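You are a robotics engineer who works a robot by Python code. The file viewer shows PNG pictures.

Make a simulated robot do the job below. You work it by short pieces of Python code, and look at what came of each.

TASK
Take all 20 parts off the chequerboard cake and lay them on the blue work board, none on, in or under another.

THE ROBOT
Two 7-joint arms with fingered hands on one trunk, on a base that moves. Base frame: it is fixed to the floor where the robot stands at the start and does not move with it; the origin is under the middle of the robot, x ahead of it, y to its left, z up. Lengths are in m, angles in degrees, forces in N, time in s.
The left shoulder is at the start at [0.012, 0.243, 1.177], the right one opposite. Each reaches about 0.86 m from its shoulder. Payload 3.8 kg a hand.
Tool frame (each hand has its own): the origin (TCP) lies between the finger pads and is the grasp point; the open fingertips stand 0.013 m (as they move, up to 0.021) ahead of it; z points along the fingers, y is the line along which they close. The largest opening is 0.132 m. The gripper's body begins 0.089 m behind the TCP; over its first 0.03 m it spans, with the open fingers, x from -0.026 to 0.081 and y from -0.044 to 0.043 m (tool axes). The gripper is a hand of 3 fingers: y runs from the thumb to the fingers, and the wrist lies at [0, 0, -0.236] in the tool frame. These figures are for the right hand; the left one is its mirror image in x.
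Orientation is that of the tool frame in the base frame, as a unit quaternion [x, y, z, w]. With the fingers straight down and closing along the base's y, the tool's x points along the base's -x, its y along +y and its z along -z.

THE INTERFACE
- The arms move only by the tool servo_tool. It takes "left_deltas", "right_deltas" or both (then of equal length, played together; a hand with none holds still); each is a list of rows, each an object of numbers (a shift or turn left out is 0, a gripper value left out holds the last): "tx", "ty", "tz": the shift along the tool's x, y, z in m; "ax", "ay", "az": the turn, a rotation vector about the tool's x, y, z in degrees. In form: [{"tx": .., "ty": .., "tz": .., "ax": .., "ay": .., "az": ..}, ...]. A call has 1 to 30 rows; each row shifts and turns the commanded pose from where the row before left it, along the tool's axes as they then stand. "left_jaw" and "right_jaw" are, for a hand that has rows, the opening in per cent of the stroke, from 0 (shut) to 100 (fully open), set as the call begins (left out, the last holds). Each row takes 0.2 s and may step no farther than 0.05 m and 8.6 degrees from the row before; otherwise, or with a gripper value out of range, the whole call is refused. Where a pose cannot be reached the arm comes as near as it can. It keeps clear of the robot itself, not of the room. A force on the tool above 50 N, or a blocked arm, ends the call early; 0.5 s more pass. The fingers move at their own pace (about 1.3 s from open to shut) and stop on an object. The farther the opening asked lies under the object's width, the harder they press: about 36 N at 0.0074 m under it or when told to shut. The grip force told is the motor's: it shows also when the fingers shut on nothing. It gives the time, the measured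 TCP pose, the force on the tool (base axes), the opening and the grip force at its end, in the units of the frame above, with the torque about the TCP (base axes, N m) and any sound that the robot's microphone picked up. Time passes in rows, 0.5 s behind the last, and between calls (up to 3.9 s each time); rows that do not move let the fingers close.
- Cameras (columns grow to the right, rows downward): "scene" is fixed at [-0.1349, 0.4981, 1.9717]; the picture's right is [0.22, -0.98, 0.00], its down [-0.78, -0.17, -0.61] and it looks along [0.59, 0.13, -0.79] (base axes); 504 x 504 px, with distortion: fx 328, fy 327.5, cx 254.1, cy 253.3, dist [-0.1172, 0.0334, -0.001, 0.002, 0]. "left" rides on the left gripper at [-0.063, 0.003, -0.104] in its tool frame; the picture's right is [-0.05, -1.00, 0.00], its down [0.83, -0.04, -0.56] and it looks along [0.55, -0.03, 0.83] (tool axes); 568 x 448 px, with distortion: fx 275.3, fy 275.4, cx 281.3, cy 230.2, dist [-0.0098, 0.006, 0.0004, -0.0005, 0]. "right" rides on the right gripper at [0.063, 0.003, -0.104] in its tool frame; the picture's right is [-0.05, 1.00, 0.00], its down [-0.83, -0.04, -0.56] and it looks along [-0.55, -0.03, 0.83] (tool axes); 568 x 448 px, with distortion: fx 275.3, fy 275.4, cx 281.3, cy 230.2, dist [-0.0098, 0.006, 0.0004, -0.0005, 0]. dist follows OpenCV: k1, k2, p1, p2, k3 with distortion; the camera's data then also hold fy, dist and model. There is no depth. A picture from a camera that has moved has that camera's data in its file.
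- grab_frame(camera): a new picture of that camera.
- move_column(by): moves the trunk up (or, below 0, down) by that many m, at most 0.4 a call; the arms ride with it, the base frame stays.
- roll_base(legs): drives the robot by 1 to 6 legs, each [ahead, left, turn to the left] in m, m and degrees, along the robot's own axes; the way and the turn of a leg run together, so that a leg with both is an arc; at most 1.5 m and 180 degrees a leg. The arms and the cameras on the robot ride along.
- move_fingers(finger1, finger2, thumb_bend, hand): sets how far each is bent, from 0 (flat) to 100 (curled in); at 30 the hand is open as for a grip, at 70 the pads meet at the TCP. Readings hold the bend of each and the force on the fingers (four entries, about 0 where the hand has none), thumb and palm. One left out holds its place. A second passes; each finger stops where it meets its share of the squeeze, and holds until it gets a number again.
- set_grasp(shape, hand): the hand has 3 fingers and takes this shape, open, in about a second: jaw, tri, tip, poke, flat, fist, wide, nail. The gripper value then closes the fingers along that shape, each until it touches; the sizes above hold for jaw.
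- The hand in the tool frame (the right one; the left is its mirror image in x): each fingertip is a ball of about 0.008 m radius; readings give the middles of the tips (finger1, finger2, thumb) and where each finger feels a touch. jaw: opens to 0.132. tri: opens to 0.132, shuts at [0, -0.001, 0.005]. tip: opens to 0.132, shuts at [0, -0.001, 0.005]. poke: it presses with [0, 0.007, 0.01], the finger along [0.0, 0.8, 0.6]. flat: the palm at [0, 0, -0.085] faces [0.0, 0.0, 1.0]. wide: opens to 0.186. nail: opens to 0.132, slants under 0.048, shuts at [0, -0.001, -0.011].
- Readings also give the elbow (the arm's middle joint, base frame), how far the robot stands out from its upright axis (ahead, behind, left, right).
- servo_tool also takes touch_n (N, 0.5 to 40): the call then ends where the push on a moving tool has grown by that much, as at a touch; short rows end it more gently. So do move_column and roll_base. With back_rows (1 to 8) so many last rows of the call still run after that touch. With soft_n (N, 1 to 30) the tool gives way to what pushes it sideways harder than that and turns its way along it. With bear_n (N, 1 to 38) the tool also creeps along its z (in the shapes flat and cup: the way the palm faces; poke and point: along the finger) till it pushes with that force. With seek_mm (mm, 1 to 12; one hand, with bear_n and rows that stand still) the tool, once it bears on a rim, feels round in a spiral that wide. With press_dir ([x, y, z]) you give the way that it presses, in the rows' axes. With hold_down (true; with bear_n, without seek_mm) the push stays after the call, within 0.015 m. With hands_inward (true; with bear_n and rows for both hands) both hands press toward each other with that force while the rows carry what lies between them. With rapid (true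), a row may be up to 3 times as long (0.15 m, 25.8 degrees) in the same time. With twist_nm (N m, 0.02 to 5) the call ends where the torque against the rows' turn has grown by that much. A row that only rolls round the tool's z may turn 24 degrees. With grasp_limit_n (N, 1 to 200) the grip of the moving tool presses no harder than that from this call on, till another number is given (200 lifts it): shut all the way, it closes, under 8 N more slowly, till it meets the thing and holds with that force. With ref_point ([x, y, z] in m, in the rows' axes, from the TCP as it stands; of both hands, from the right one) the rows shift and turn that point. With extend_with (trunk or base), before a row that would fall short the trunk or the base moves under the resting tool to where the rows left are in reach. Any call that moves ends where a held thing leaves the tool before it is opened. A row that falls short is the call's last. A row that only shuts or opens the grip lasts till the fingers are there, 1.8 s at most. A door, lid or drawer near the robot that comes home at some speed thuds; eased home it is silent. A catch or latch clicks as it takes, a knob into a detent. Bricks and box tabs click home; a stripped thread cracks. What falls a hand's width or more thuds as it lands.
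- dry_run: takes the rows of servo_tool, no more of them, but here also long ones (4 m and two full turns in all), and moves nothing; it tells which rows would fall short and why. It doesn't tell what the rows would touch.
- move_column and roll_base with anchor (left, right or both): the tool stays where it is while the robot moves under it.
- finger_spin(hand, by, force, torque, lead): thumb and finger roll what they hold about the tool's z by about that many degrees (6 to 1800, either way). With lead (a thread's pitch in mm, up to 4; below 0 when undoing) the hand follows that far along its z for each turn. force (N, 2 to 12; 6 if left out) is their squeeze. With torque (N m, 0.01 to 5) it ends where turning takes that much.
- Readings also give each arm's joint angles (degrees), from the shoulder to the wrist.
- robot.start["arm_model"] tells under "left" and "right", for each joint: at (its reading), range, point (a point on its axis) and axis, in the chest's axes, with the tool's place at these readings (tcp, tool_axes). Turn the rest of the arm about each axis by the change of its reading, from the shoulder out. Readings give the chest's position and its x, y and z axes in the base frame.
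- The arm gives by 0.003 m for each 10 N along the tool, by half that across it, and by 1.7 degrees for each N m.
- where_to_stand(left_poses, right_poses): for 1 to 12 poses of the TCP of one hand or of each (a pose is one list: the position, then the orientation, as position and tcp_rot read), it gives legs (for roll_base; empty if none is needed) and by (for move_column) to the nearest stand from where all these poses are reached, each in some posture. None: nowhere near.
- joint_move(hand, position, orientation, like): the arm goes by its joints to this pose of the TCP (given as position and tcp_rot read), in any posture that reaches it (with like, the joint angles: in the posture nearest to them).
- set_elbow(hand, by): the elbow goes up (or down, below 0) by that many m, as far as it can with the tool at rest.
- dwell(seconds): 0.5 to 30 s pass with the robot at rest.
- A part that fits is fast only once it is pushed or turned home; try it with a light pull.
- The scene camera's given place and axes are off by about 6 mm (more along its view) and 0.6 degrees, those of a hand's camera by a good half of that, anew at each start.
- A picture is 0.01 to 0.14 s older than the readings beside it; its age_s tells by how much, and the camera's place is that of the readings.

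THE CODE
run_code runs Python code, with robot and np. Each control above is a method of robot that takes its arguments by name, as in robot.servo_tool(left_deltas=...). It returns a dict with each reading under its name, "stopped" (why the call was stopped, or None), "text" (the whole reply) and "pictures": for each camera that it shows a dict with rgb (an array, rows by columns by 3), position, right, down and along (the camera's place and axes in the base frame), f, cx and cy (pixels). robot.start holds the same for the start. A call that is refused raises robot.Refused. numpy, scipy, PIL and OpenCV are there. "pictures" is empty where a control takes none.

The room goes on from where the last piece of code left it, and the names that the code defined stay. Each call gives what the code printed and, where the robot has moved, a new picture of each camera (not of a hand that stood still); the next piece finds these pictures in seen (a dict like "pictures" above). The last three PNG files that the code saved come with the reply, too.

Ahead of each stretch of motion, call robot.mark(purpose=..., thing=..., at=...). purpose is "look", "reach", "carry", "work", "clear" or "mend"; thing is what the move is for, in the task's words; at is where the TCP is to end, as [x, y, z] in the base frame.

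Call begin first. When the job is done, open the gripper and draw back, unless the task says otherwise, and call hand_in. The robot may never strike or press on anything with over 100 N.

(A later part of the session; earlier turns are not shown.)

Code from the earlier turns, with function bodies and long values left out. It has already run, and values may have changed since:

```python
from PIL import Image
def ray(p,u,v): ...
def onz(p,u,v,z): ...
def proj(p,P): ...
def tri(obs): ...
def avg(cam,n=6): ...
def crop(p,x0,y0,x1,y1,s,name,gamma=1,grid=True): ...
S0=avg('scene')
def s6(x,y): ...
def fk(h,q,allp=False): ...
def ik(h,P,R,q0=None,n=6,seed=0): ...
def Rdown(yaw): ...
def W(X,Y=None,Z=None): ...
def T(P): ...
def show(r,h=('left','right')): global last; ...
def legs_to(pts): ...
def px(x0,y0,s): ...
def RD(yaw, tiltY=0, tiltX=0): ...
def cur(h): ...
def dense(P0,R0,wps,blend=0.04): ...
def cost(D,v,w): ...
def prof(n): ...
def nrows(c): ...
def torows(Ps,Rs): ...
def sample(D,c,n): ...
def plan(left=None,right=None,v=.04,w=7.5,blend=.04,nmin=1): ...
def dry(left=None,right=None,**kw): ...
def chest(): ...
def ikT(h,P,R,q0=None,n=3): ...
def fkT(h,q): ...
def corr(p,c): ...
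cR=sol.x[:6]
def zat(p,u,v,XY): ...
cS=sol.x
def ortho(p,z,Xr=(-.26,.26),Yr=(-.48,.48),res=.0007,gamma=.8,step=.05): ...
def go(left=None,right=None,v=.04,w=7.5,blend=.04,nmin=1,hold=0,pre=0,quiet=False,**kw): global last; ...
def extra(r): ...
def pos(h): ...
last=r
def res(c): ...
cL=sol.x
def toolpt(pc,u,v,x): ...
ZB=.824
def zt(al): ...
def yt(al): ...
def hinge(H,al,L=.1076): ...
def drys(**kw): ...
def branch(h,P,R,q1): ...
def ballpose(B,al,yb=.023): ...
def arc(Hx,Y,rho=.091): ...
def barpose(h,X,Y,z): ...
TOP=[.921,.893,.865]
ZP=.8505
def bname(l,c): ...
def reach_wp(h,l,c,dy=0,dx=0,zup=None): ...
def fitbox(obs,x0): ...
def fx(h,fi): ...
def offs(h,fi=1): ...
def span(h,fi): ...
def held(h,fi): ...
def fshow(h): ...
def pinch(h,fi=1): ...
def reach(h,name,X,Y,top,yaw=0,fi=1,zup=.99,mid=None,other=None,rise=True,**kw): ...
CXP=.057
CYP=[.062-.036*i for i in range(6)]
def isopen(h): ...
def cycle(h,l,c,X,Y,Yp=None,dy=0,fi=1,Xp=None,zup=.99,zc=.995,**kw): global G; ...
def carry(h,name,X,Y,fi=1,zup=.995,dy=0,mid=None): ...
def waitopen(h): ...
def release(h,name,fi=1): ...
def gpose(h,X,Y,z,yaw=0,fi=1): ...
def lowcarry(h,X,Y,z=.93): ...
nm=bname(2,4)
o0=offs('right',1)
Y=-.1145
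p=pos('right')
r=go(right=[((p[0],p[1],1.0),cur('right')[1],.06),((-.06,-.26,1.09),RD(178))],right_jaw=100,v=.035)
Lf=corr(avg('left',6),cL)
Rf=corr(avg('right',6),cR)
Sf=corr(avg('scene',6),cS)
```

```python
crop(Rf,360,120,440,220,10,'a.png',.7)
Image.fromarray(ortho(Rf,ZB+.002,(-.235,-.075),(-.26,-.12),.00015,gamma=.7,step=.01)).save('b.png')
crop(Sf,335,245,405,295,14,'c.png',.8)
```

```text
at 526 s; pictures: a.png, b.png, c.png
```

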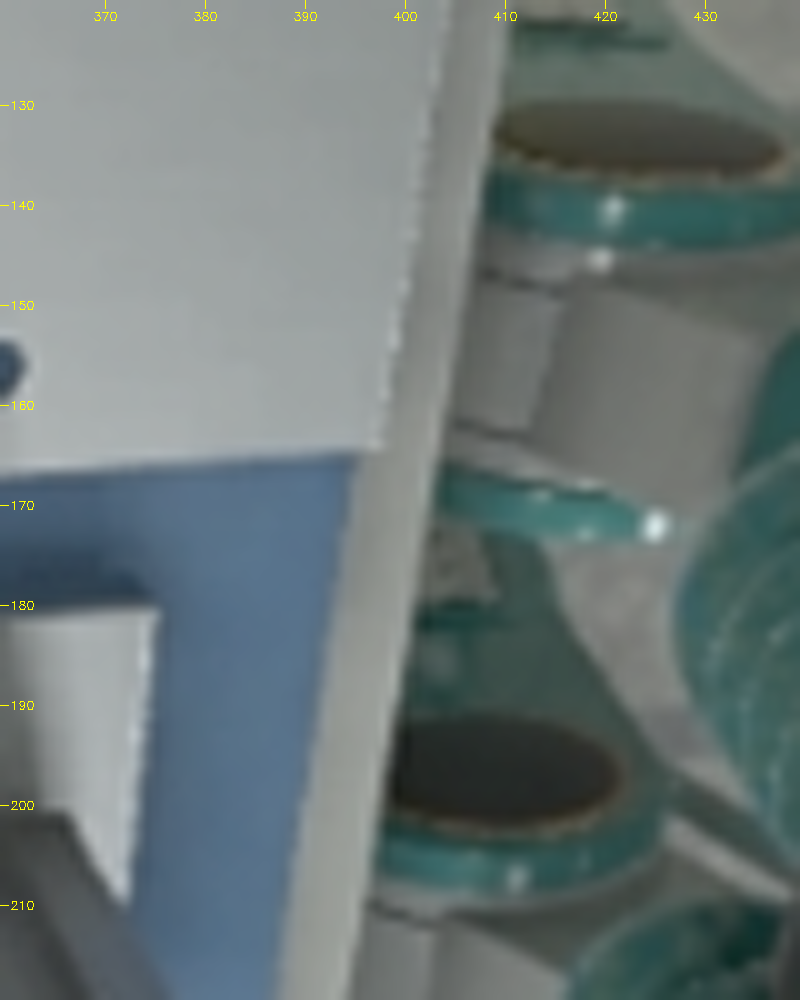

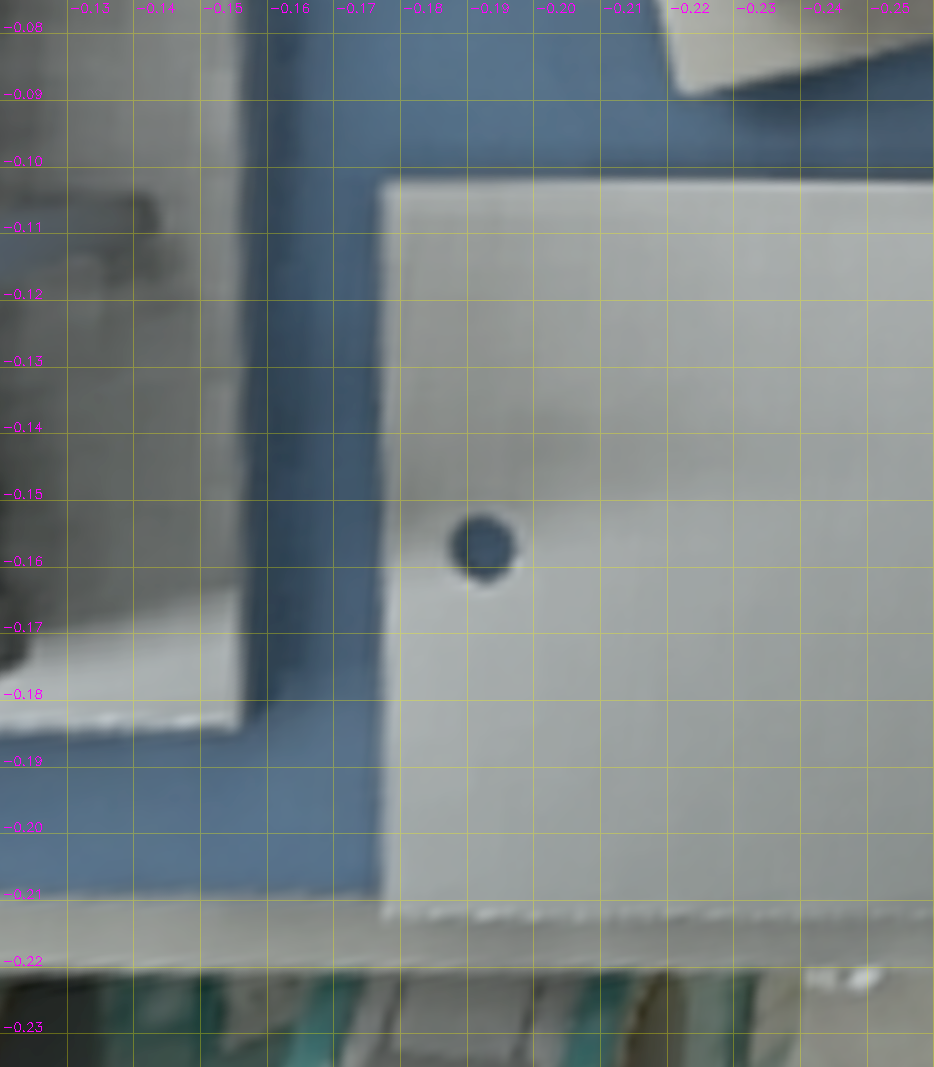

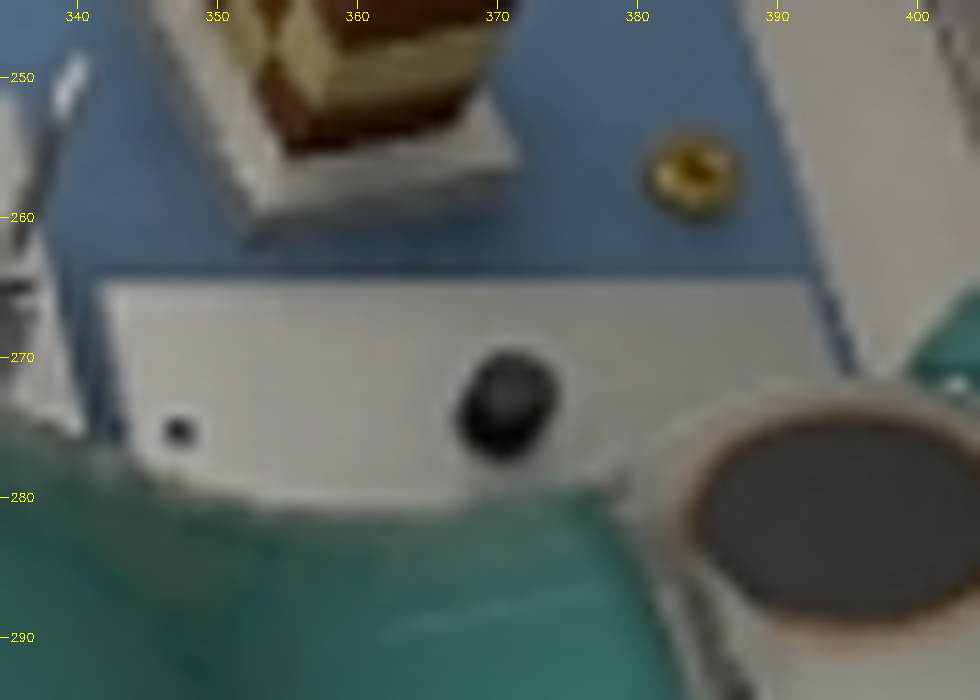

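Request:
hand_in()

```text
Handed in.
```

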